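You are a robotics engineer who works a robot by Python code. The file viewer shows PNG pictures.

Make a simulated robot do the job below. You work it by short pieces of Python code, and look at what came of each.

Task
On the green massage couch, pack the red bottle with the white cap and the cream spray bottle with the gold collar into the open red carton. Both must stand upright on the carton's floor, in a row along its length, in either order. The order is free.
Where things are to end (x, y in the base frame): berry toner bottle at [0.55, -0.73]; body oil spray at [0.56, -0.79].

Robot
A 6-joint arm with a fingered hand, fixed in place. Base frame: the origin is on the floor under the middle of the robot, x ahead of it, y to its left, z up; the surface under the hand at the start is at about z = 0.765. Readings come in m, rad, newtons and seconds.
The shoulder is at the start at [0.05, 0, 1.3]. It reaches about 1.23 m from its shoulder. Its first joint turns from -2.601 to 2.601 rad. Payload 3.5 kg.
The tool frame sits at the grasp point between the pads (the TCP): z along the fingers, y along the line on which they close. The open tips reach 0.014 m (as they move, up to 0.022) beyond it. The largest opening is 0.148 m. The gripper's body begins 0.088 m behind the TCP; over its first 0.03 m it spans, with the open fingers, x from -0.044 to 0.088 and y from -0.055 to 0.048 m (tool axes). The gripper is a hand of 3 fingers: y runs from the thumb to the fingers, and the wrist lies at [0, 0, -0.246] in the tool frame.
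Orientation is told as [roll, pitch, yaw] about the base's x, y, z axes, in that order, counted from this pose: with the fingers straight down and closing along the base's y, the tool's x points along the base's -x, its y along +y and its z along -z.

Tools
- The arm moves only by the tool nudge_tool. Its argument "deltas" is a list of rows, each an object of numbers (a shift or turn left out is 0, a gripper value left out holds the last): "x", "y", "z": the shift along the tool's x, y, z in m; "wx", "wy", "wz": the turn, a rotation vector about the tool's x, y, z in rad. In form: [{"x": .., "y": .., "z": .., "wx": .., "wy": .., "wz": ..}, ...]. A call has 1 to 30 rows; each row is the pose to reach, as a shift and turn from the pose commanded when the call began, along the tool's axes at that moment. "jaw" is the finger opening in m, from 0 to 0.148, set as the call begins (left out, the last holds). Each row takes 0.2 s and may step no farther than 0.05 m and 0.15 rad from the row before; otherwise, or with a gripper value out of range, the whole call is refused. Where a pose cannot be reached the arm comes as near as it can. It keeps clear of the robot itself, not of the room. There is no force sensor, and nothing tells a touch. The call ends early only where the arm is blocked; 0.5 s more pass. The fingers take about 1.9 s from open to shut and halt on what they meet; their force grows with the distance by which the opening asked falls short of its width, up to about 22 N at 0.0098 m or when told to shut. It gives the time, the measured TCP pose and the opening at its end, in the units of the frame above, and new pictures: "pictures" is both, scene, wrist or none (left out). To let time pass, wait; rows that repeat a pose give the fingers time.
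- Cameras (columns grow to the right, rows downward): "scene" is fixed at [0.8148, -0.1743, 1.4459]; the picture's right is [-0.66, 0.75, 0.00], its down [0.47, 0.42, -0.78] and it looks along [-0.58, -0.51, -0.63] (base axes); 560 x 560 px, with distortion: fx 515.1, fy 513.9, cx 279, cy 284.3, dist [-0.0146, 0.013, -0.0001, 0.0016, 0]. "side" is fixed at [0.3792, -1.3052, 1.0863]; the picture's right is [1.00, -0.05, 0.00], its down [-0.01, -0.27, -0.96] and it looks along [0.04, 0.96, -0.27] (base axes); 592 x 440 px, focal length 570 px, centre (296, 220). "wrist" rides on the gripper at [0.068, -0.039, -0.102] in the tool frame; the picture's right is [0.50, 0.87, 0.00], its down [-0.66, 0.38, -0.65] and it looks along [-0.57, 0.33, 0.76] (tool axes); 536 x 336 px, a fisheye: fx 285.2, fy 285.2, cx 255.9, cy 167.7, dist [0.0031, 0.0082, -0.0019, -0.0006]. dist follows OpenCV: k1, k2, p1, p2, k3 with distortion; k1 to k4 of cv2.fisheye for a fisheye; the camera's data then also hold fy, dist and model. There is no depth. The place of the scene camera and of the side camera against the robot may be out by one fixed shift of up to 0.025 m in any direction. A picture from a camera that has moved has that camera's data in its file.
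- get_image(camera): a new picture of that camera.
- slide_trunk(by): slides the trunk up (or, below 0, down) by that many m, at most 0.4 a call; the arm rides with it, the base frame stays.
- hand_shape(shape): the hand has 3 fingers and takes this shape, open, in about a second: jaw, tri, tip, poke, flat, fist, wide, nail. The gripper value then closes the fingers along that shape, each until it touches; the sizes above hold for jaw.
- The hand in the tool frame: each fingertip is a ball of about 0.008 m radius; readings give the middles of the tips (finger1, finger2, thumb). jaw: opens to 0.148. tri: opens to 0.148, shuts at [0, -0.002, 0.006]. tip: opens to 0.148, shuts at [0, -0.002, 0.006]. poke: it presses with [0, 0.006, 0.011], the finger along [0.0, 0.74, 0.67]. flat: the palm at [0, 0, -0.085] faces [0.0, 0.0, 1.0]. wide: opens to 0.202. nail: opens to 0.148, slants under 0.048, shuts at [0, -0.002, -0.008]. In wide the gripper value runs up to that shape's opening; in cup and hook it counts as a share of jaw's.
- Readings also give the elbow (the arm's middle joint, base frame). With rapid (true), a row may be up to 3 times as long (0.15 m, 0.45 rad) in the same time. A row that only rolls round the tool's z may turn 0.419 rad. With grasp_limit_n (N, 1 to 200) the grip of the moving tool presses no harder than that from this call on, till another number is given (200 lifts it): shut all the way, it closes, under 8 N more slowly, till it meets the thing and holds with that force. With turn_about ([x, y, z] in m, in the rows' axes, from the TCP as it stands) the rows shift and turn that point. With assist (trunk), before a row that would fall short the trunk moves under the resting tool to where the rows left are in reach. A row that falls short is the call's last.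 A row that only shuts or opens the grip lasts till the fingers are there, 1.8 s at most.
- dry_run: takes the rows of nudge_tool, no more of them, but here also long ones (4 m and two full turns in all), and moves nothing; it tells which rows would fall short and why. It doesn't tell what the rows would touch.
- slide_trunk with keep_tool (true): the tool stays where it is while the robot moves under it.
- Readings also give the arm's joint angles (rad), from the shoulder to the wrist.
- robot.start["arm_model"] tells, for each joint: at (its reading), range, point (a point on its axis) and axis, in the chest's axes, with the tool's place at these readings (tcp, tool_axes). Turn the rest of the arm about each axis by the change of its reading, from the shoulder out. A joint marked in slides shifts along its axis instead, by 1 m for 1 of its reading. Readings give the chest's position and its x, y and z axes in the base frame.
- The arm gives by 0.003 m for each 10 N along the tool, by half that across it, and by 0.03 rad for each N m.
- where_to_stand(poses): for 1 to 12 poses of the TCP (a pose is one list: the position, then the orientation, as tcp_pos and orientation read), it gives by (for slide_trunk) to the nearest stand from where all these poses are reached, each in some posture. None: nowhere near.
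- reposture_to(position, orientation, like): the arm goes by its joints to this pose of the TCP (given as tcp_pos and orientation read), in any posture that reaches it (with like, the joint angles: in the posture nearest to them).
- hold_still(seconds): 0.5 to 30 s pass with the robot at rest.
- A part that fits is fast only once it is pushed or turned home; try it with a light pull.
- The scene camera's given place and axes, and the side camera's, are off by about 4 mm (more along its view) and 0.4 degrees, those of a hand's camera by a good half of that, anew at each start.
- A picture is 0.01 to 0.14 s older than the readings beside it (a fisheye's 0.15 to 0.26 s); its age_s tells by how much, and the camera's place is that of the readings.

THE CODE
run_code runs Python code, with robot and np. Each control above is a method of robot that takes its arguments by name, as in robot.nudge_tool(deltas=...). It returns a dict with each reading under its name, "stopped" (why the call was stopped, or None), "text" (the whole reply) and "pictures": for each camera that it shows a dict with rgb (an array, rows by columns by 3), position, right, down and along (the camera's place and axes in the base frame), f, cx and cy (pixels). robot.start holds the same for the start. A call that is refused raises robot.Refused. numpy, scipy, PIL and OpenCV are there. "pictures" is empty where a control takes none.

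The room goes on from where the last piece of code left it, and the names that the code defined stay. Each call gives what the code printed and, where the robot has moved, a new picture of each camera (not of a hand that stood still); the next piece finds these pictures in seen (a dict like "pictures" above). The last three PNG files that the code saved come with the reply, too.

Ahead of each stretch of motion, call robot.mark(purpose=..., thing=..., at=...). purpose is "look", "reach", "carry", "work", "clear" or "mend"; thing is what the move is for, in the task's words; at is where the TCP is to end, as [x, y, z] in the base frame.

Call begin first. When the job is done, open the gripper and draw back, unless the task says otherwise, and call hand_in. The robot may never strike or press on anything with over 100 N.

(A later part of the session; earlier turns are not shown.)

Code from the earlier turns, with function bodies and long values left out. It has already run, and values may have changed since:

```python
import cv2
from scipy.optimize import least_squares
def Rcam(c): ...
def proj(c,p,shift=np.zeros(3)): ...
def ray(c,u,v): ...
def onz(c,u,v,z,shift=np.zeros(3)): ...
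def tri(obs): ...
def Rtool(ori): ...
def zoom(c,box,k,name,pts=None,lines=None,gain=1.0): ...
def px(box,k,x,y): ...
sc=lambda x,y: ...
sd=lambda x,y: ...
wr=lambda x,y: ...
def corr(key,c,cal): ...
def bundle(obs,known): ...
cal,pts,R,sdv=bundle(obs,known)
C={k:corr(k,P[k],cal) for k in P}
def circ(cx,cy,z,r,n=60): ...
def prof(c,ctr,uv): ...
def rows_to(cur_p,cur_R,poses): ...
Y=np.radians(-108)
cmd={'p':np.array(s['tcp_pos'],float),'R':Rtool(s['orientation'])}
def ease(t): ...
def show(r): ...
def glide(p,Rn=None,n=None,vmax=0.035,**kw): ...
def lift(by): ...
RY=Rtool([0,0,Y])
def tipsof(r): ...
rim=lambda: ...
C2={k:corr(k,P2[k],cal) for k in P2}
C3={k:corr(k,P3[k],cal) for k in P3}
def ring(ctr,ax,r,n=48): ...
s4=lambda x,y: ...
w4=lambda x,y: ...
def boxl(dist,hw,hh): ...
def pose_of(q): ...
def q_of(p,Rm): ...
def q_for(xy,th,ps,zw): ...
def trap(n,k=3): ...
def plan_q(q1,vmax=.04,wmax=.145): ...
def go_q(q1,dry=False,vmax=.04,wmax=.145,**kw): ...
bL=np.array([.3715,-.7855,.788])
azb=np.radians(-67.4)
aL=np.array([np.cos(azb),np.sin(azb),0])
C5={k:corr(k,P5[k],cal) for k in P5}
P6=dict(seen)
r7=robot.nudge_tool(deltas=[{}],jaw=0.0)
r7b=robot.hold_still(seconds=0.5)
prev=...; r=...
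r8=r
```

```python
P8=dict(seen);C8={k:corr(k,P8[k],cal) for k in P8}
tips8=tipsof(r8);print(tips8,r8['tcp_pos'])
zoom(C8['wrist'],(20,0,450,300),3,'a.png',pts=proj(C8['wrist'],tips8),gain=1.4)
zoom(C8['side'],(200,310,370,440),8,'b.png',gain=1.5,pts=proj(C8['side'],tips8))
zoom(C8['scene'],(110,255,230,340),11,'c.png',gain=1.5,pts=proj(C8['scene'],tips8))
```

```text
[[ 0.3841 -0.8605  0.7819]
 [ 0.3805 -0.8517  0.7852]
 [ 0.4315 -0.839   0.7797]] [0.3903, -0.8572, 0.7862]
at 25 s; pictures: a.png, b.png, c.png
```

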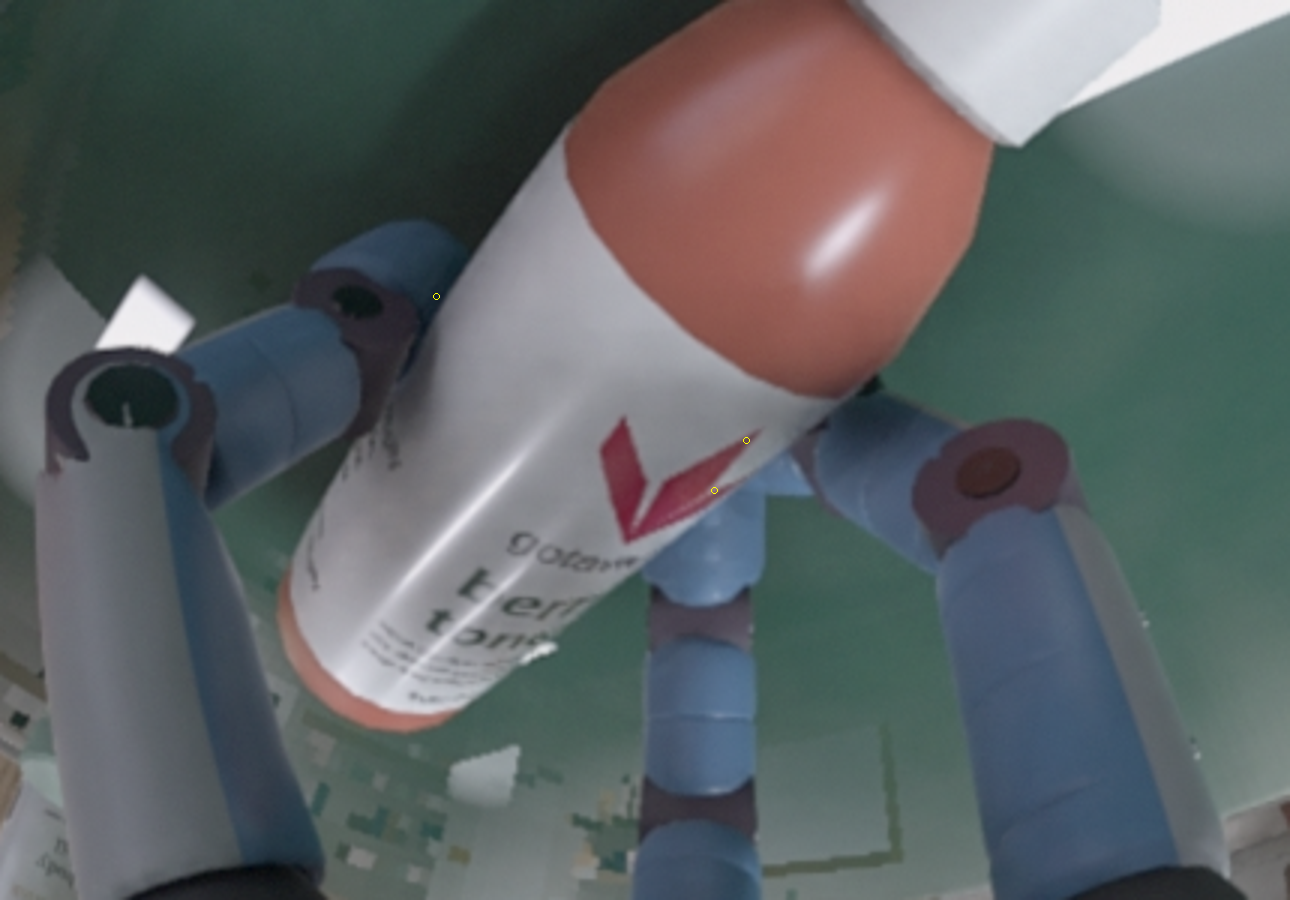

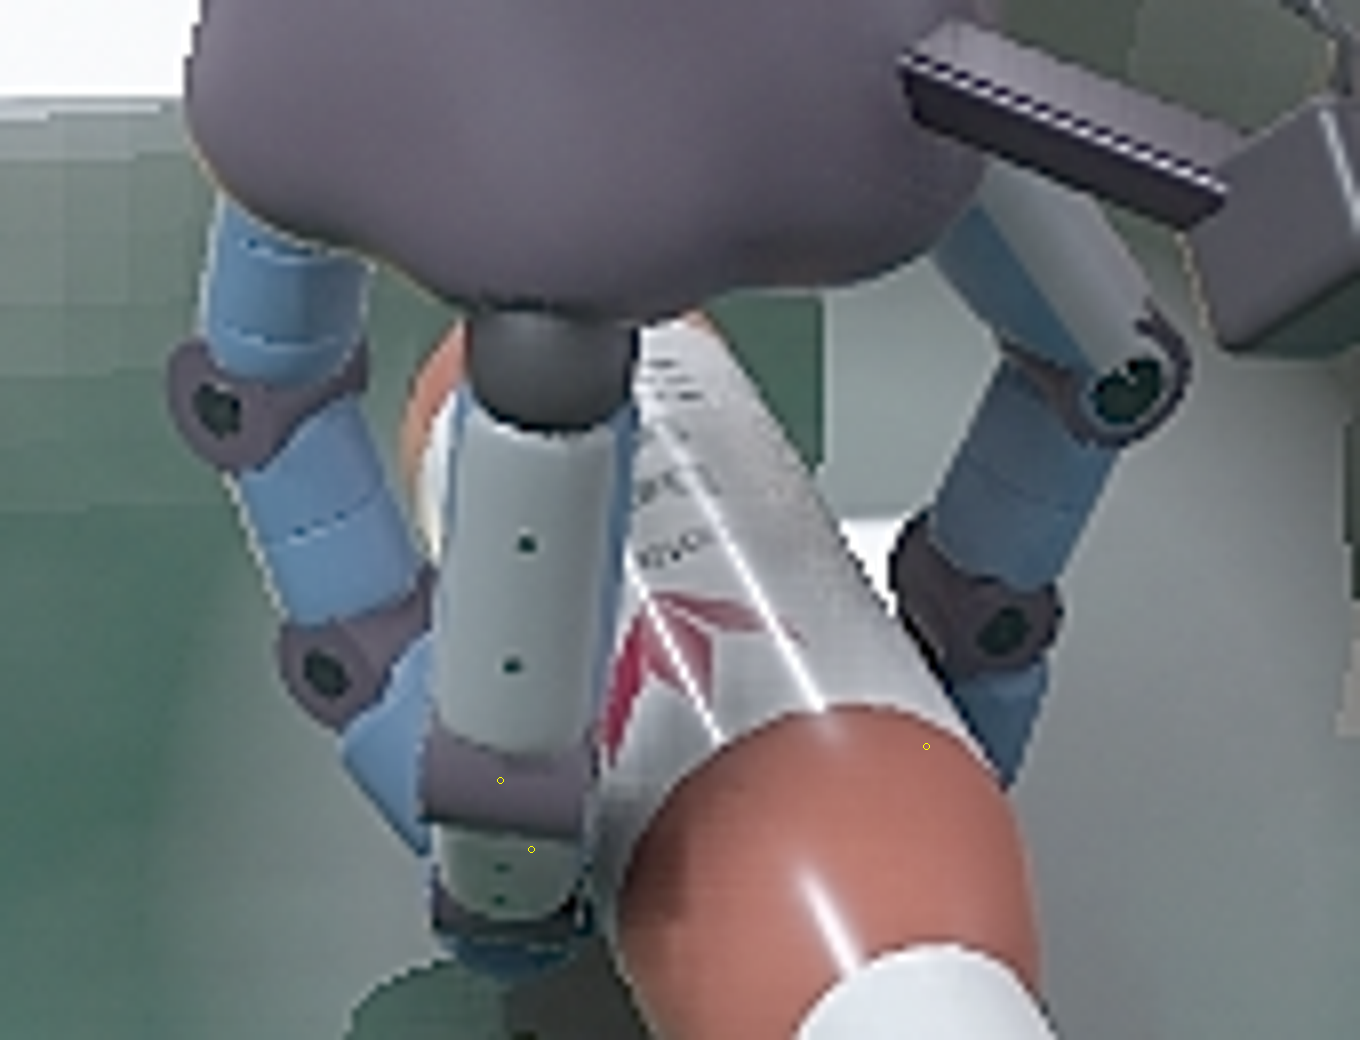

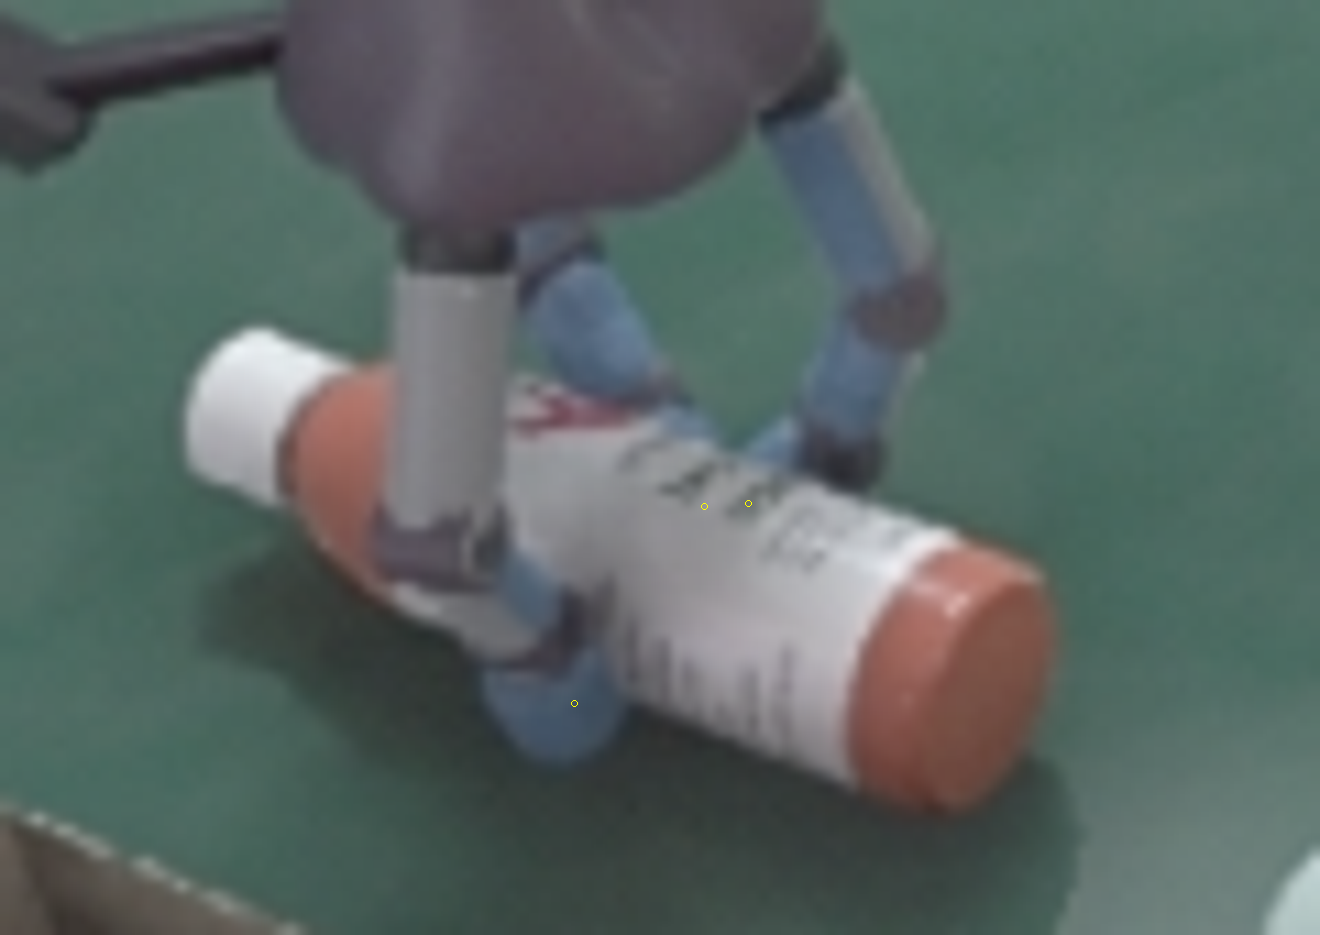

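```python
from scipy.ndimage import map_coordinates, gaussian_filter
# model: silhouette stretches (h0,h1,r) and rings (h,r)
MODEL={'red':dict(sil=[(.016,.108,.0232),(.146,.159,.0142)],rings=[(.0135,.0232),(.111,.0232)],H=.163),
       'spray':dict(sil=[(.012,.092,.022),(.150,.165,.0098)],rings=[],H=.1686)}
def basis(ax):
    u=np.cross(ax,[0,0,1.]) if abs(ax[2])<.9 else np.cross(ax,[1.,0,0]);u/=np.linalg.norm(u);return u,np.cross(ax,u)
def feats(c,b,ax,m,step=.004):
    """3D edge points and tangents seen from camera c"""
    o=np.array(c['position']);w=(o-b)-ax*((o-b)@ax);D=np.linalg.norm(w);w=w/D;n=np.cross(ax,w);F=[]
    for h0,h1,r in m['sil']:
        ca=r/D;sa=np.sqrt(1-ca*ca)
        for h in np.linspace(h0,h1,max(3,int((h1-h0)/step))):
            for sg in(1,-1): F.append((b+ax*h+r*(w*ca+sg*n*sa),ax))
    for h,r in m['rings']:
        am=np.arccos(r/D)*.8
        for a in np.linspace(-am,am,13): F.append((b+ax*h+r*(w*np.cos(a)+n*np.sin(a)),-w*np.sin(a)+n*np.cos(a)))
    return np.array([f[0] for f in F]),np.array([f[1] for f in F])
def fingermask(c):
    a=gaussian_filter(c['rgb'].astype(float),(.7,.7,0))
    blue=(a[...,2]>a[...,0]*1.35)&(a[...,2]>a[...,1]*1.08)
    return cv2.dilate(blue.astype(np.uint8),np.ones((5,5)))>0
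def edge_search(c,X,T,rng,minstr=6):
    uv=proj(c,X);t=proj(c,X+T*1e-4)-uv;t/=np.linalg.norm(t,axis=1)[:,None];n=np.c_[-t[:,1],t[:,0]]
    a=gaussian_filter(c['rgb'].astype(float),(.5,.5,0));ss=np.arange(-rng-1,rng+1.01,.2);Hh,Ww=a.shape[:2]
    fm=fingermask(c);out=np.zeros_like(uv);ok=np.zeros(len(uv),bool)
    for i in range(len(uv)):
        if not(3<uv[i,0]<Ww-4 and 3<uv[i,1]<Hh-4) or fm[int(uv[i,1]+.5),int(uv[i,0]+.5)]: continue
        pr=0
        for dt in(-1,0,1):
            Q=uv[i]+np.outer(ss,n[i])+dt*t[i]
            pr=pr+np.stack([map_coordinates(a[...,k],[Q[:,1],Q[:,0]],order=1,mode='nearest') for k in range(3)],1)/3
        gm=np.linalg.norm(pr[10:]-pr[:-10],axis=1)/2;sc_=ss[5:-5];j=np.argmax(gm*(1-.3*(sc_/rng)**2))
        if gm[j]<minstr: continue
        wv=np.clip(gm-.6*gm[j],0,None)*(np.abs(sc_-sc_[j])<1.5)
        out[i]=uv[i]+n[i]*(wv@sc_/wv.sum());ok[i]=True
    return out,n,ok
def fitpose(cams,b,ax,m,rngs=(6,4,2.5,2),wts=None,fixax=False,fixz=None):
    b=np.array(b,float);ax=np.array(ax,float);ax/=np.linalg.norm(ax);wts=wts or [1]*len(cams)
    for rng in rngs:
        E=[edge_search(c,*feats(c,b,ax,m),rng) for c in cams];u,v=basis(ax)
        def un(x):
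            a_=ax+(0 if fixax else 1)*(u*x[3]+v*x[4]);return b+x[:3],a_/np.linalg.norm(a_)
        def f(x):
            b_,a_=un(x);r=[]
            for c,(e,n,ok),w in zip(cams,E,wts): r+=list(w*np.sum((proj(c,feats(c,b_,a_,m)[0])-e)*n,1)[ok])
            if fixz is not None: r.append((b_[2]-fixz)*1e3)
            return np.r_[r,x*5]
        R=least_squares(f,np.zeros(5),loss='soft_l1',f_scale=.4,x_scale=.01);b,ax=un(R.x)
    return b,ax,float(np.median(np.abs(R.fun))),[int(e[2].sum()) for e in E]
def outline(c,b,ax,m): return proj(c,feats(c,b,ax,m)[0])
# manual start for the present pose
w8=lambda x,y:px((20,0),3,x,y);s8=lambda x,y:px((110,255),11,x,y);d8=lambda x,y:px((200,310),8,x,y)
sil=[('wrist',w8(*q)) for q in[(567,130),(500,215),(330,488),(292,560),(835,405),(760,470),(640,570),(465,705)]]+[('scene',s8(*q)) for q in[(540,385),(800,478),(940,532),(400,603),(650,712),(840,778)]]+[('side',d8(*q)) for q in[(720,340),(830,500),(940,680)]]
rg=[('wrist',w8(*q),.111) for q in[(600,240),(660,310),(730,365)]]+[('wrist',w8(*q),.0135) for q in[(320,660),(360,700)]]+[('scene',s8(*q),.0135) for q in[(870,625),(847,700)]]+[('side',d8(*q),.111) for q in[(870,705),(750,730)]]
def f(x):
    b=x[:3];ax=np.array([np.cos(x[3])*np.cos(x[4]),np.sin(x[3])*np.cos(x[4]),np.sin(x[4])]);r=[]
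    for k,uv in sil:
        d=ray(C8[k],*uv);n=np.cross(d,ax);r.append(abs((C8[k]['position']-b)@n)/np.linalg.norm(n)-.0232)
    for k,uv,h in rg:
        q=proj(C8[k],ring(b+ax*h,ax,.0232,600));r.append(np.linalg.norm(q-uv,axis=1).min()*.0005)
    return np.array(r)*1e3
R=least_squares(f,np.r_[bL+[.008,0,0],azb,.1],x_scale=.01);print(R.x,np.degrees(R.x[3:]),R.fun.round(1))
x=R.x;b8=x[:3];a8=np.array([np.cos(x[3])*np.cos(x[4]),np.sin(x[3])*np.cos(x[4]),np.sin(x[4])])
b8,a8,e,n=fitpose([C8['wrist'],C8['scene'],C8['side']],b8,a8,MODEL['red'],rngs=(3,2));print(b8,a8,e,n)
def inhand(r,b,a):
    Rm=Rtool(r['orientation']);bt=Rm.T@(b-np.array(r['tcp_pos']));at=Rm.T@a;return bt,at
bt8,at8=inhand(r8,b8,a8);print('in hand',bt8,at8,'pinch h',(np.array([-.002,-.02,0])-bt8)@at8)
zoom(C8['wrist'],(20,0,450,300),3,'a.png',pts=outline(C8['wrist'],b8,a8,MODEL['red']),gain=1.4)
```

```text
[ 0.3896 -0.7757  0.7895 -1.3186  0.0218] [-75.553    1.2512] [ 0.5  1.1  1.2  1.  -1.2 -0.8 -0.6 -1.6  0.5  1.1  0.8 -1.9 -0.1 -1.4 -1.6 -0.7 -1.1  0.1  0.1  0.2  0.2  0.5  0.4  0.3  0.8  0.3]
[ 0.3906 -0.775   0.7893] [ 0.2422 -0.9701  0.0157] 0.7591212015894641 [56, 52, 50]
in hand [-0.0757 -0.0318  0.0048] [ 0.9818  0.1487 -0.1185] pinch h 0.0746954761644126
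at 25 s; pictures: a.png
```

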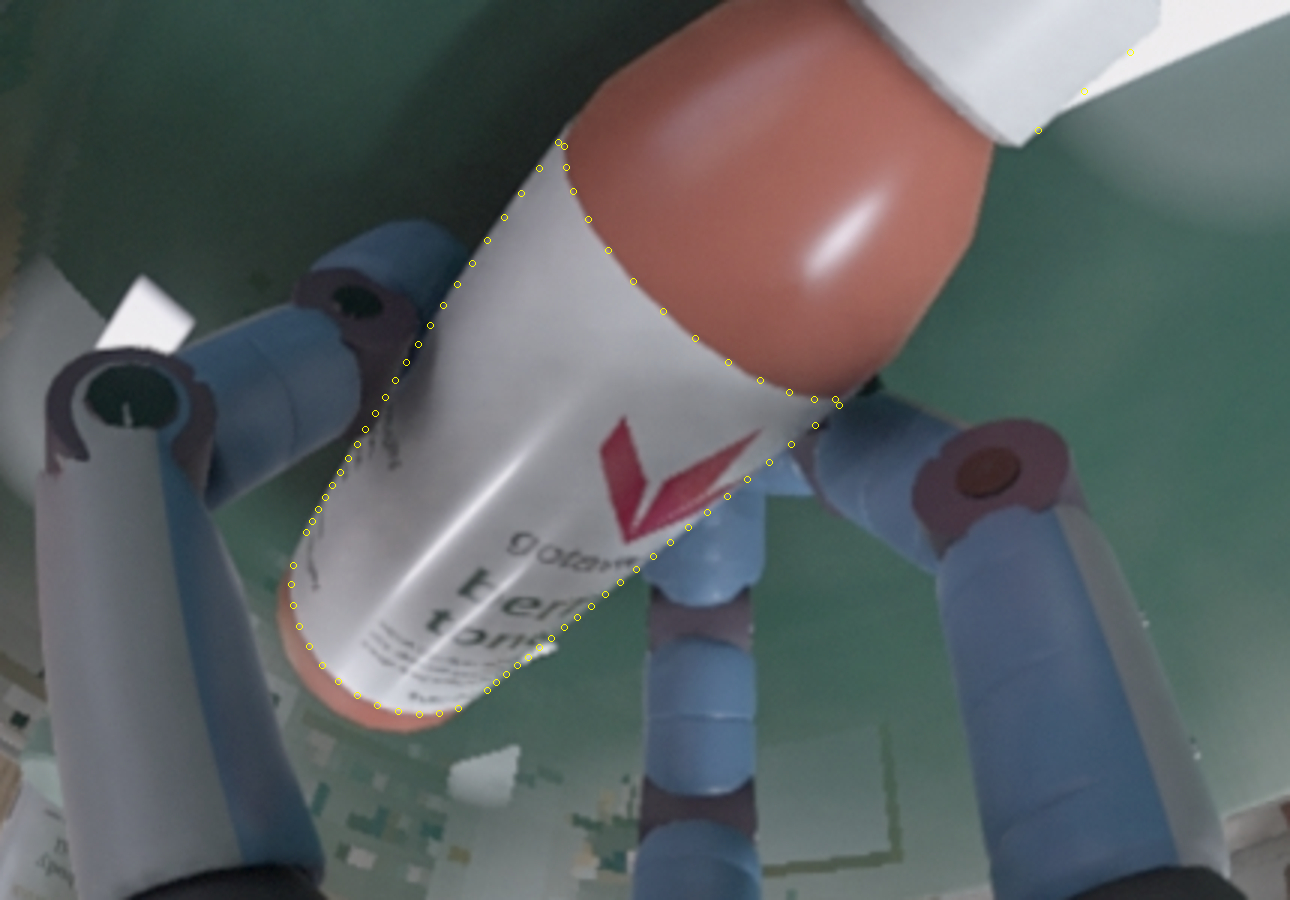

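```python
robot.mark(purpose='mend',thing='red bottle with the white cap',at=[.3903,-.857,.811])
r9=lift(0.025)
def snap(keys=('wrist','scene','side')):
    return {k:corr(k,robot.get_image(camera=k)['pictures'][k],cal) for k in keys}
def toworld(r,bt,at):
    Rm=Rtool(r['orientation']);return np.array(r['tcp_pos'])+Rm@bt,Rm@at
C9=snap()
b9,a9,e,n=fitpose([C9['wrist']],*toworld(r9,bt8,at8),MODEL['red'],rngs=(10,6,3,2));print(inhand(r9,b9,a9),e,n)
b_,a_,e,n=fitpose([C8['wrist']],b8,a8,MODEL['red'],rngs=(3,2));print('before',inhand(r8,b_,a_),e,n)
```

```text
{'stopped': None, 'time': 25.6, 'tcp_pos': [0.39, -0.8575, 0.8123], 'orientation': [-0.002, -0.104, 1.965], 'gripper_width': 0.0426, 'fingertips': [[0.0021, 0.0055, 0.0038], [-0.0087, 0.0069, 0.0019], [0.0003, -0.0455, 0.0059]], 'joint angles': [1.192, 0.0, 0.253, 0.253, 0.0, -1.676, 1.555]}
(array([-0.0738, -0.0318,  0.0045]), array([ 0.9826,  0.1404, -0.1214])) 0.12231192141772594 [58]
before (array([-0.0753, -0.032 ,  0.0046]), array([ 0.9814,  0.1476, -0.1224])) 0.15448934516311208 [56]
at 26 s; pictures: scene, wrist, side
```

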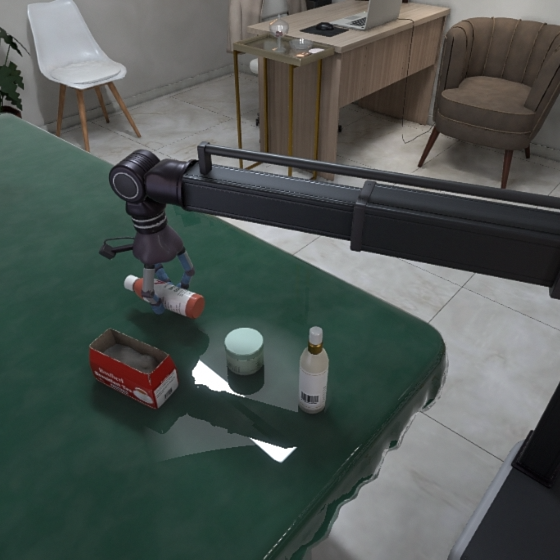

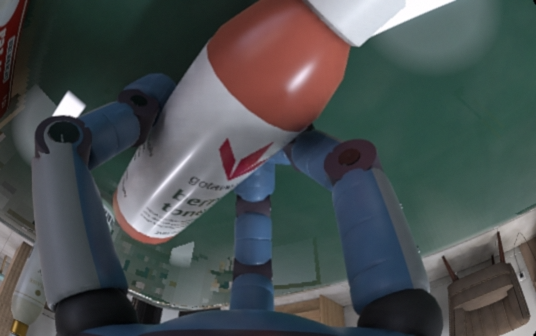

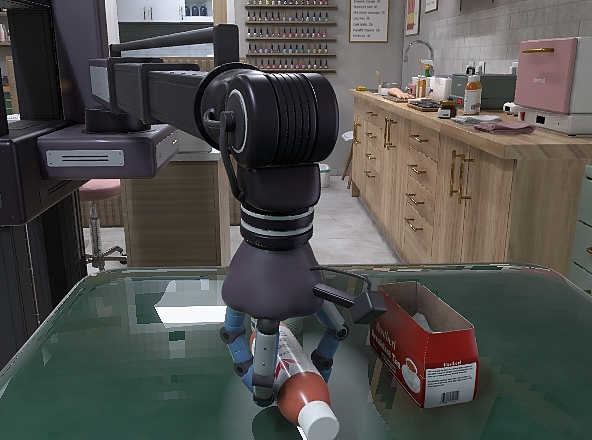

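```python
bt9,at9=inhand(r9,b9,a9)
def upright(at): return np.arcsin(-at[2]),-np.arctan2(at[1],at[0])
th,ps=upright(at9);print(np.degrees([th,ps]))
q0=q_of(cmd['p'],cmd['R'])
qset=q_for([.318,-.85],th,ps,q0[4])
qmid=q0+(qset-q0)*0.6
print(pose_of(qmid)[0],pose_of(qset)[0])
go_q(qmid,dry=True,wmax=.11)
robot.mark(purpose='mend',thing='red bottle with the white cap',at=[float(v) for v in pose_of(qmid)[0]])
r10=go_q(qmid,wmax=.11)
C10=snap()
b10,a10,e,n=fitpose([C10['wrist']],*toworld(r10,bt9,at9),MODEL['red'],rngs=(10,6,3,2));print(inhand(r10,b10,a10),e,n)
```

```text
[ 6.9719 -8.1305]
[ 0.3613 -0.8958  0.8896] [ 0.318  -0.85    1.0262]
12 every row is in reach
fingertips at the last pose, as now bent (base frame): [[0.357, -0.902, 0.889], [0.352, -0.894, 0.882], [0.405, -0.882, 0.882]]
{'stopped': None, 'time': 28.5, 'tcp_pos': [0.3609, -0.8965, 0.89], 'orientation': [0.101, 0.829, 2.04], 'gripper_width': 0.0428, 'fingertips': [[0.0021, 0.0055, 0.0038], [-0.0081, 0.0056, 0.0026], [0.0003, -0.0455, 0.0059]], 'joint angles': [1.236, 0.0, 0.164, 0.164, -0.003, -0.738, 1.482]}
(array([-0.0746, -0.0296,  0.005 ]), array([ 0.9853,  0.1231, -0.1182])) 0.11764408620273308 [57]
at 28 s; pictures: scene, wrist, side
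```

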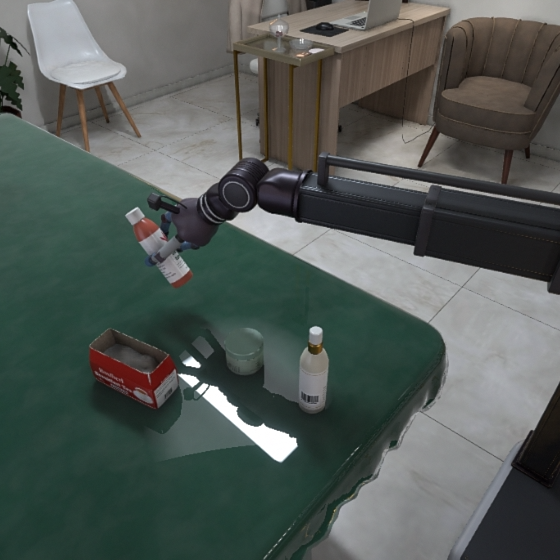

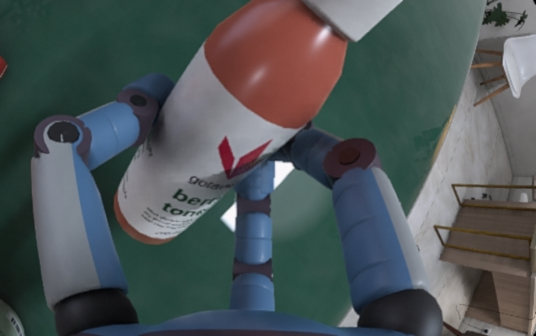

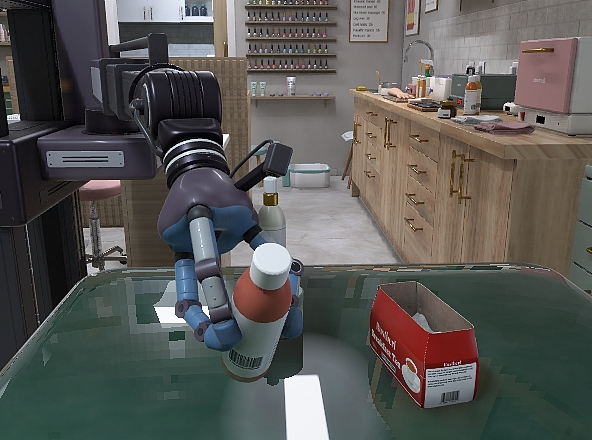

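```python
bt10,at10=inhand(r10,b10,a10)
th,ps=upright(at10);ps+=np.radians(.4);print(np.degrees([th,ps]))
qset=q_for([.318,-.85],th,ps,q0[4])
go_q(qset,dry=True,wmax=.11)
robot.mark(purpose='mend',thing='red bottle with the white cap',at=[float(v) for v in pose_of(qset)[0]])
r11=go_q(qset,wmax=.11)
C11=snap()
b11,a11,e,n=fitpose([C11['wrist']],*toworld(r11,bt10,at10),MODEL['red'],rngs=(10,6,3,2));print(inhand(r11,b11,a11),e,n);print(b11,a11)
print(fitpose([C11['scene'],C11['side']],b11,a11,MODEL['red'],rngs=(4,3,2)))
```

```text
[ 6.7895 -6.7185]
9 every row is in reach
fingertips at the last pose, as now bent (base frame): [[0.314, -0.856, 1.029], [0.312, -0.853, 1.019], [0.363, -0.841, 1.021]]
{'stopped': None, 'time': 30.7, 'tcp_pos': [0.3164, -0.8499, 1.027], 'orientation': [0.805, 1.406, 2.688], 'gripper_width': 0.0432, 'fingertips': [[0.0025, 0.0052, 0.0054], [-0.0087, 0.007, 0.0011], [0.0003, -0.0455, 0.0059]], 'joint angles': [1.267, 0.0, 0.103, 0.103, 0.028, -0.113, 1.422]}
(array([-0.0741, -0.0297,  0.0021]), array([ 0.9876,  0.1084, -0.1137])) 0.16173839174746385 [60]
[ 0.3341 -0.8373  0.9501] [0.0095 0.0029 1.    ]
(array([ 0.3332, -0.8363,  0.9485]), array([ 0.0162, -0.0095,  0.9998]), 0.23346470989569135, [60, 55])
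at 31 s; pictures: scene, wrist, side
```

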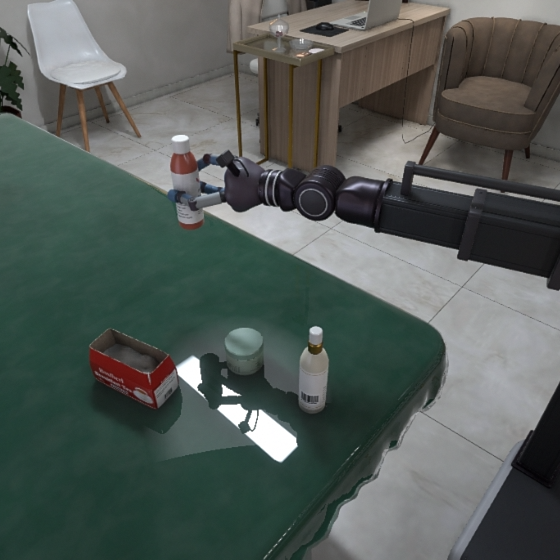

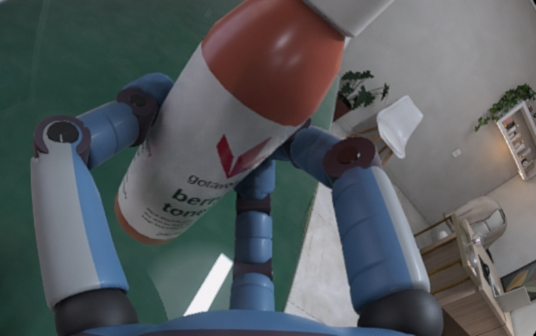

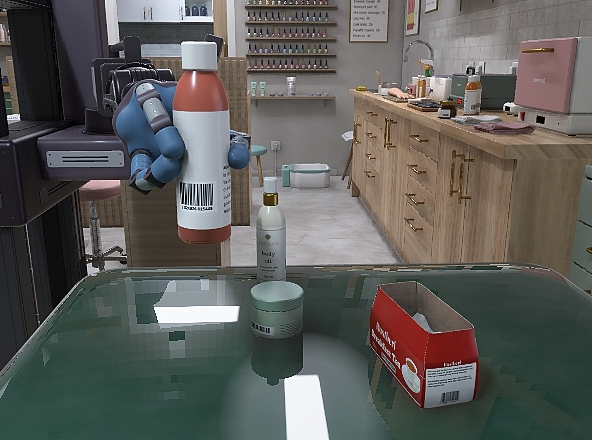

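```python
b0=np.r_[pts['red'][:2],.765];ez=np.array([0,0,1.])
f0=fitpose([C['scene'],C['side']],b0,ez,MODEL['red'],rngs=(3,2));print('start fixed',f0)
f2=fitpose([C2['wrist']],b0,ez,MODEL['red'],rngs=(5,3,2));print('start wrist',f2)
print('start wrist0',fitpose([C['wrist']],b0,ez,MODEL['red'],rngs=(3,2)))
print('closed wrist',fitpose([C3['wrist']],b0,ez,MODEL['red'],rngs=(6,3,2)))
print('lying',fitpose([C5['scene'],C5['side']],bL,aL,MODEL['red'],rngs=(3,2)))
C6={k:corr(k,P6[k],cal) for k in P6}
print('lying wrist',fitpose([C6['wrist']],bL,aL,MODEL['red'],rngs=(8,5,3,2)))
zoom(C11['side'],(100,30,270,260),5,'a.png',pts=outline(C11['side'],b11,a11,MODEL['red']),gain=1.3)
```

```text
start fixed (array([ 0.361 , -0.7652,  0.7654]), array([ 0.0036, -0.0016,  1.    ]), 0.20204827459404662, [78, 76])
start wrist (array([ 0.3612, -0.7635,  0.7669]), array([0.0011, 0.0021, 1.    ]), 0.10427483395046308, [78])
start wrist0 (array([ 0.3609, -0.7647,  0.7687]), array([-0.0034,  0.0006,  1.    ]), 0.06378071651335787, [77])
closed wrist (array([ 0.3619, -0.7644,  0.766 ]), array([ 0.0059, -0.0094,  0.9999]), 0.12051459299496728, [58])
lying (array([ 0.3718, -0.7882,  0.7876]), array([ 0.3907, -0.9205, -0.0025]), 0.1828717787106342, [78, 66])
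lying wrist (array([ 0.3703, -0.7777,  0.7814]), array([ 0.39  , -0.9207, -0.0124]), 0.22607671382226802, [65])
at 31 s; pictures: a.png
```

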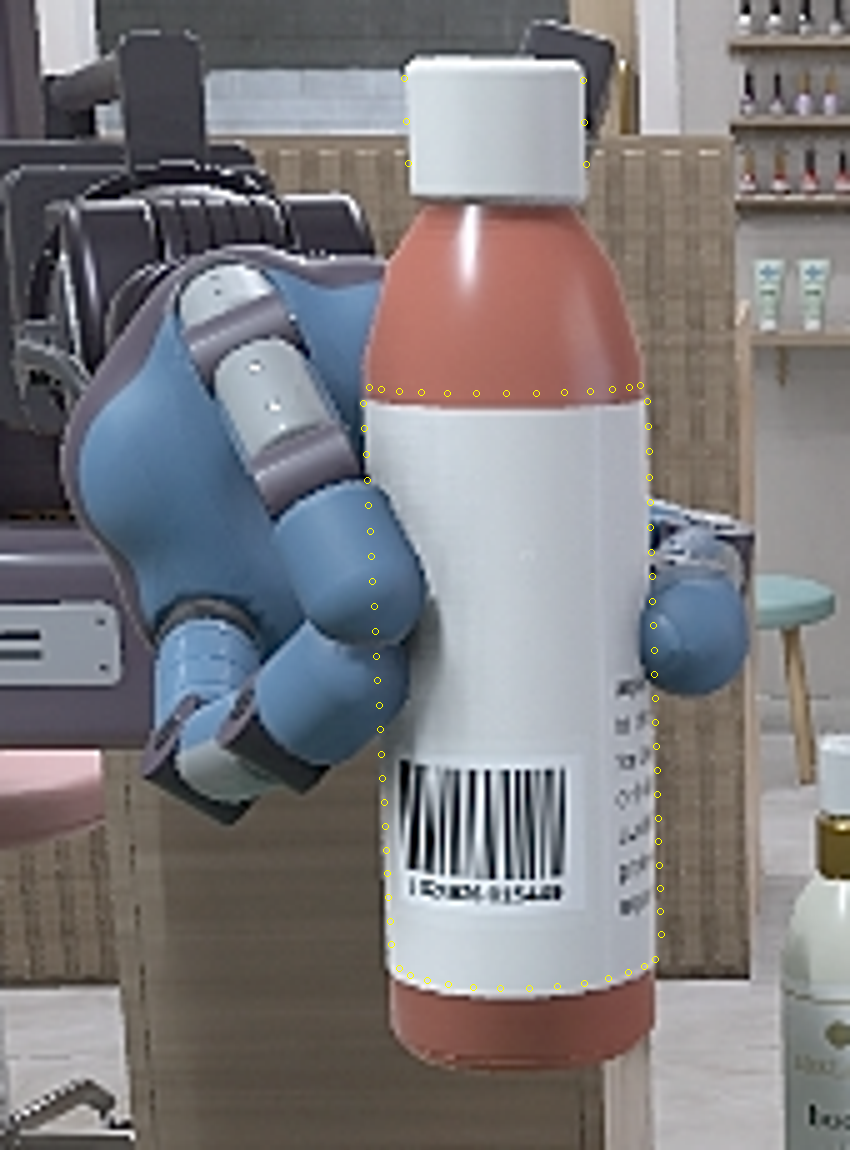

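```python
bt11,at11=inhand(r11,b11,a11)
robot.mark(purpose='mend',thing='red bottle with the white cap',at=[.317,-.85,.8435])
r12=lift(-0.1835)
C12=snap()
b12,a12,e,n=fitpose([C12['wrist']],*toworld(r12,bt11,at11),MODEL['red'],rngs=(10,6,3,2));print(inhand(r12,b12,a12),e,n);print(b12,a12)
print(fitpose([C12['scene'],C12['side']],b12,a12,MODEL['red'],rngs=(4,3,2)))
zoom(C12['side'],(100,220,290,440),5,'a.png',gain=1.3)
```

```text
{'stopped': None, 'time': 33.3, 'tcp_pos': [0.3159, -0.8484, 0.8444], 'orientation': [0.795, 1.406, 2.682], 'gripper_width': 0.0424, 'fingertips': [[0.0025, 0.0052, 0.0054], [-0.0087, 0.007, 0.0011], [0.0003, -0.0455, 0.0059]], 'joint angles': [1.269, 0.0, 0.103, 0.103, 0.038, -0.117, 1.412]}
(array([-0.0755, -0.0299,  0.0048]), array([ 0.9865,  0.1145, -0.1169])) 0.11648842010680552 [60]
[ 0.3345 -0.8381  0.7658] [0.0018 0.0027 1.    ]
(array([ 0.3324, -0.8372,  0.7667]), array([ 0.0108, -0.0071,  0.9999]), 0.17249375349209037, [55, 47])
at 33 s; pictures: scene, wrist, side, a.png
```

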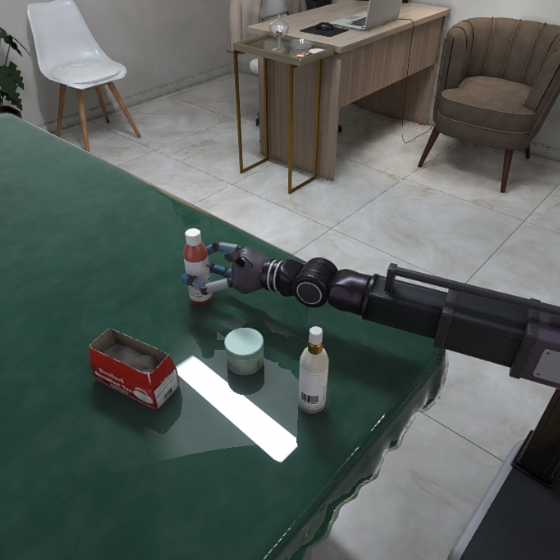

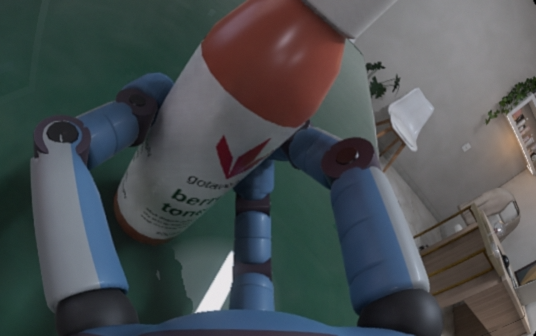

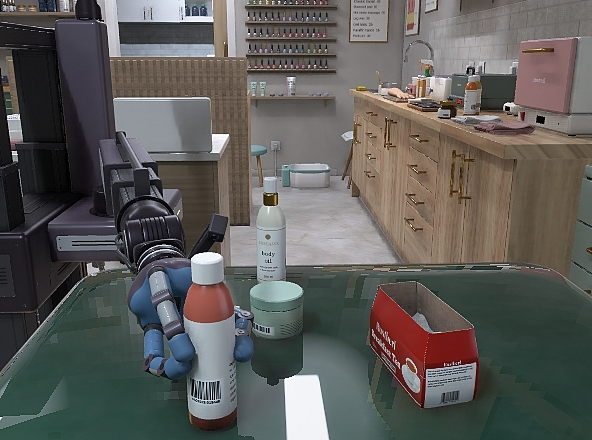

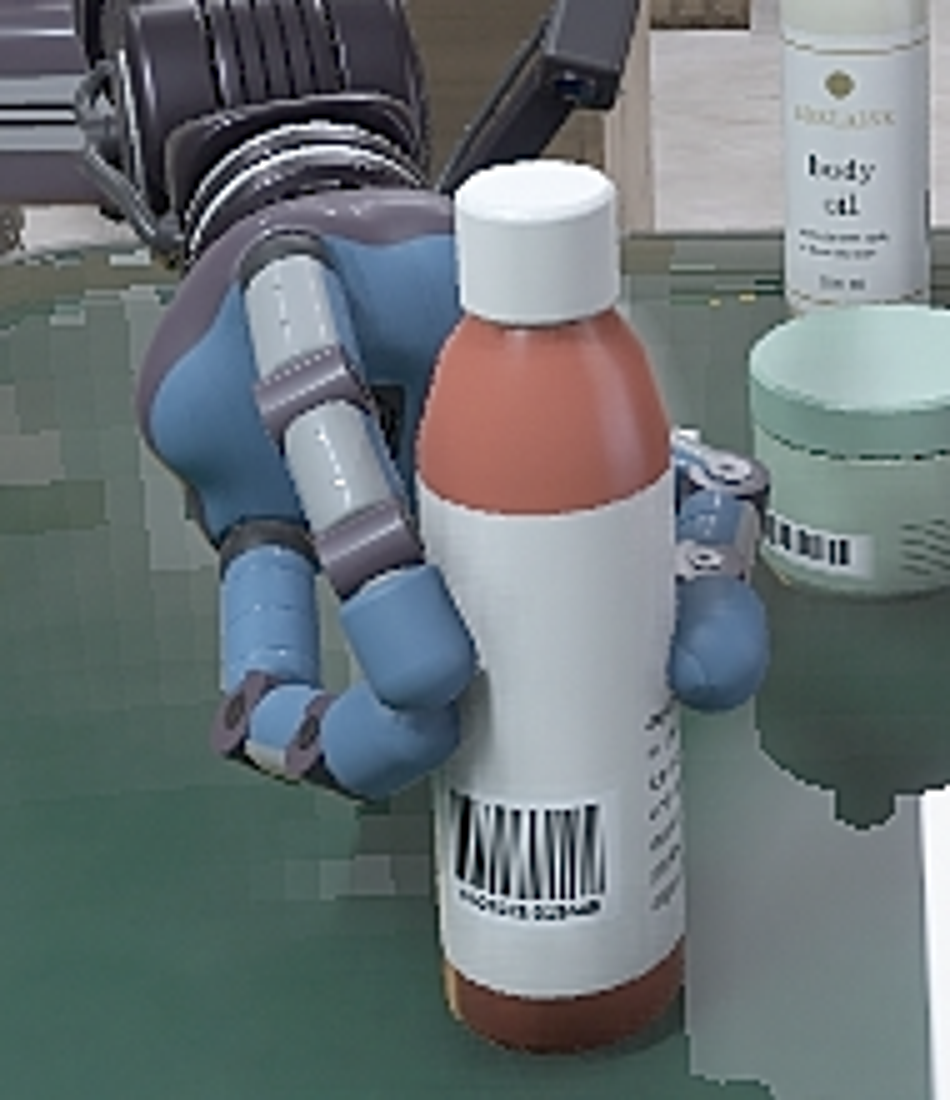

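```python
robot.mark(purpose='mend',thing='red bottle with the white cap',at=[.316,-.849,.8444])
r13=robot.nudge_tool(deltas=[{}],grasp_limit_n=2);show(r13)
C13=snap(('scene','side'))
print(fitpose([C13['scene'],C13['side']],b12,a12,MODEL['red'],rngs=(4,3,2)))
```

```text
{'stopped': None, 'time': 34.1, 'tcp_pos': [0.3158, -0.8483, 0.8441], 'orientation': [0.792, 1.402, 2.675], 'gripper_width': 0.0449, 'fingertips': [[0.0025, 0.0052, 0.0054], [-0.0111, 0.0065, 0.0021], [-0.0001, -0.0479, 0.006]], 'joint angles': [1.269, 0.0, 0.103, 0.103, 0.038, -0.117, 1.414]}
(array([ 0.3343, -0.8384,  0.7658]), array([-0.0108,  0.0103,  0.9999]), 0.21297416351100823, [58, 47])
at 34 s; pictures: scene, wrist, side
```

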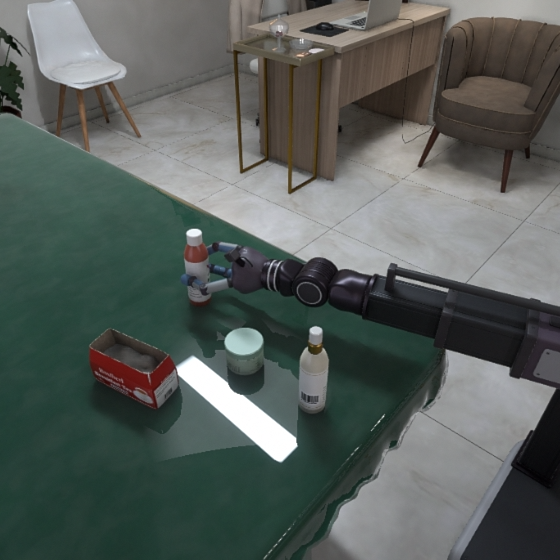

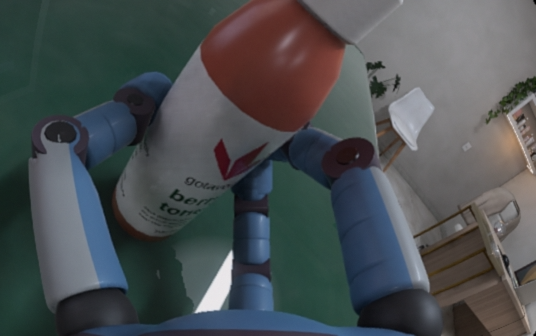

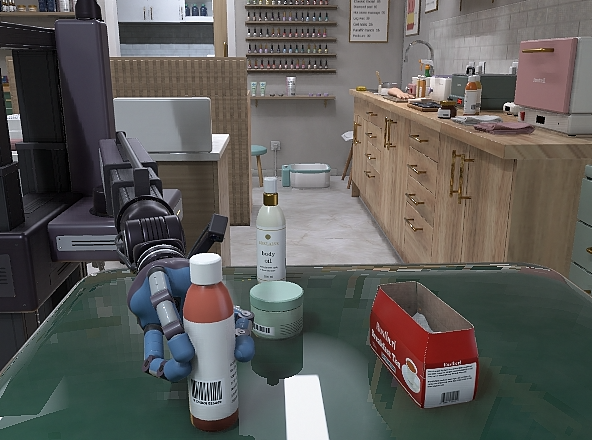

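```python
r14=robot.nudge_tool(deltas=[{}],jaw=0.108);show(r14)
C14=snap(('scene','side'))
f14=fitpose([C14['scene'],C14['side']],b12,a12,MODEL['red'],rngs=(5,3,2));print(f14)
```

```text
{'stopped': None, 'time': 36.1, 'tcp_pos': [0.3158, -0.8481, 0.8442], 'orientation': [0.783, 1.405, 2.668], 'gripper_width': 0.1131, 'fingertips': [[0.0527, 0.0307, 0.0066], [-0.0543, 0.0317, 0.0063], [0.0007, -0.071, 0.006]], 'joint angles': [1.269, 0.0, 0.103, 0.103, 0.038, -0.117, 1.414]}
(array([ 0.3329, -0.8391,  0.7653]), array([ 0.0064, -0.0132,  0.9999]), 0.1074111058390638, [58, 66])
at 36 s; pictures: scene, wrist, side
```

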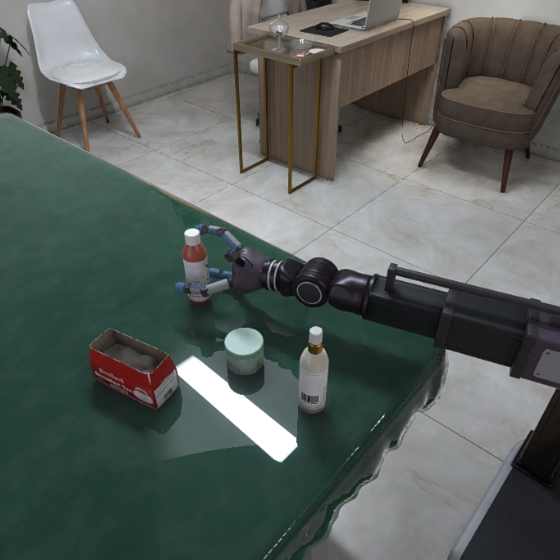

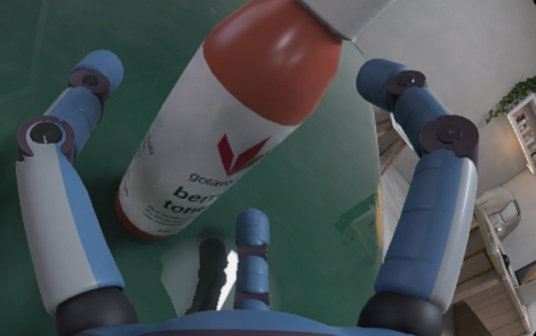

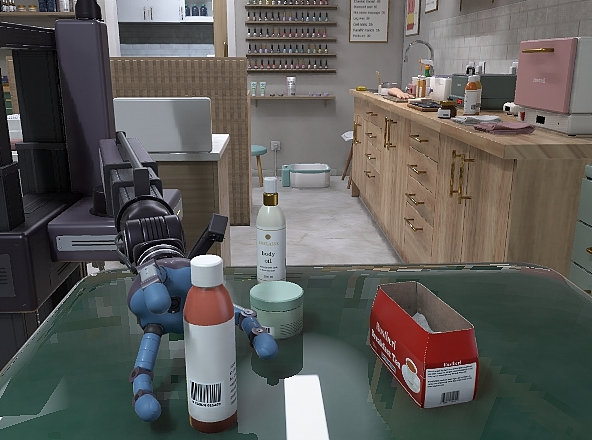

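```python
t13=tipsof(r13);b_,a_=np.array([0.3343,-0.8384,0.7658]),np.array([-0.0108,0.0103,0.9999])
print('tip distance from axis at 2 N',np.linalg.norm(np.cross(t13-b_,a_),axis=1))
C14w=corr('wrist',seen['wrist'],cal)
fw=fitpose([C14w],f14[0],ez,MODEL['red'],rngs=(6,3,2));print(fw)
ff=fitpose([C14['scene'],C14['side']],f14[0],ez,MODEL['red'],rngs=(3,2),fixax=True);print(ff)
robot.mark(purpose='mend',thing='red bottle with the white cap',at=[.316,-.848,1.19])
r15=lift(0.345)
```

```text
tip distance from axis at 2 N [0.0271 0.0285 0.0292]
(array([ 0.335 , -0.8404,  0.7643]), array([-0.0001, -0.0016,  1.    ]), 0.1812904032183784, [75])
(array([ 0.3333, -0.8402,  0.7652]), array([0., 0., 1.]), 0.12014509841652202, [58, 66])
{'stopped': None, 'time': 40.7, 'tcp_pos': [0.3153, -0.8496, 1.1887], 'orientation': [0.793, 1.405, 2.674], 'gripper_width': 0.1087, 'fingertips': [[0.0527, 0.0307, 0.0066], [-0.0543, 0.0317, 0.0063], [-0.0006, -0.0622, 0.006]], 'joint angles': [1.267, 0.0, 0.103, 0.103, 0.033, -0.115, 1.419]}
at 41 s; pictures: scene, wrist, side
```

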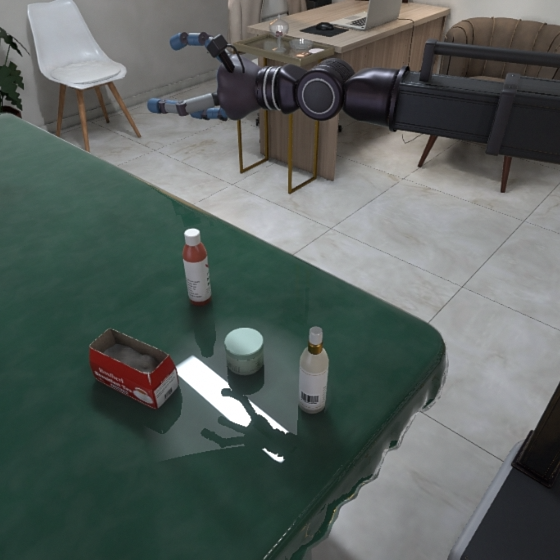

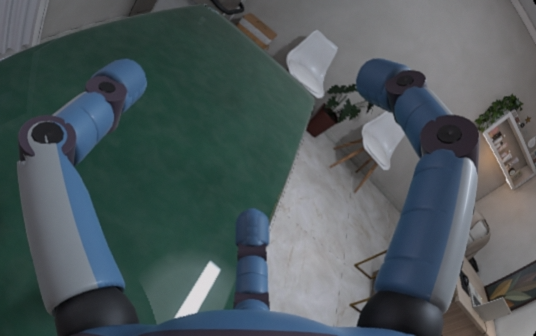

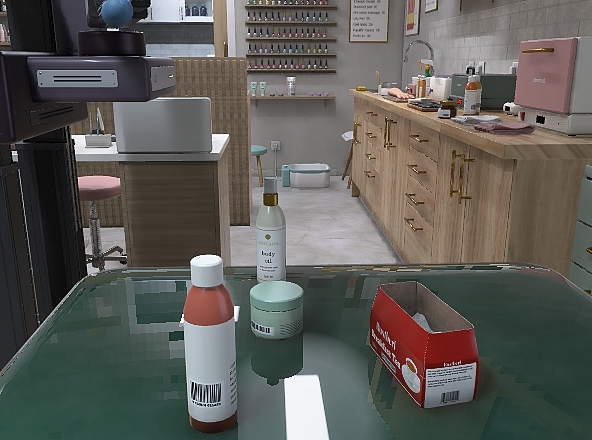

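```python
def q_down(xy,yaw=None):
    q0=q_of(cmd['p'],cmd['R']);q=q_for(xy,np.pi/2,0,q0[4]);q[3]=q[0]-(np.pi+(Y if yaw is None else yaw));return q
qd=q_down([.3337,-.8393]);print(np.degrees(qd[[0,2,3]]),pose_of(qd)[0],np.abs(pose_of(qd)[1]-RY).max())
go_q(qd,dry=True)
robot.mark(purpose='mend',thing='red bottle with the white cap',at=[.3337,-.8393,.864])
r16=go_q(qd,jaw=0.078,grasp_limit_n=200)
C16=snap()
f16=fitpose([C16['wrist']],[.334,-.840,.766],ez,MODEL['red'],rngs=(5,3,2),fixax=True,fixz=.7665);print(f16)
zoom(C16['wrist'],(130,0,380,250),4,'a.png',pts=outline(C16['wrist'],f16[0],ez,MODEL['red']),gain=1.3)
```

```text
[ -71.3646   90.     -143.3646] [ 0.3337 -0.8393  0.9716] 3.3306690738754696e-16
23 every row is in reach
fingertips at the last pose, as now bent (base frame): [[0.378, -0.798, 0.966], [0.345, -0.9, 0.966], [0.273, -0.82, 0.966]]
{'stopped': None, 'time': 45.5, 'tcp_pos': [0.3322, -0.8389, 0.9718], 'orientation': [-0.002, -0.004, -1.888], 'gripper_width': 0.0782, 'fingertips': [[0.0414, 0.0235, 0.0061], [-0.0407, 0.0222, 0.0054], [-0.0001, -0.047, 0.0062]], 'joint angles': [1.244, 0.0, 0.222, 0.222, -0.003, -1.569, -0.929]}
(array([ 0.3328, -0.834 ,  0.7719]), array([0., 0., 1.]), 0.39401373008334223, [78])
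at 46 s; pictures: scene, wrist, side, a.png
```

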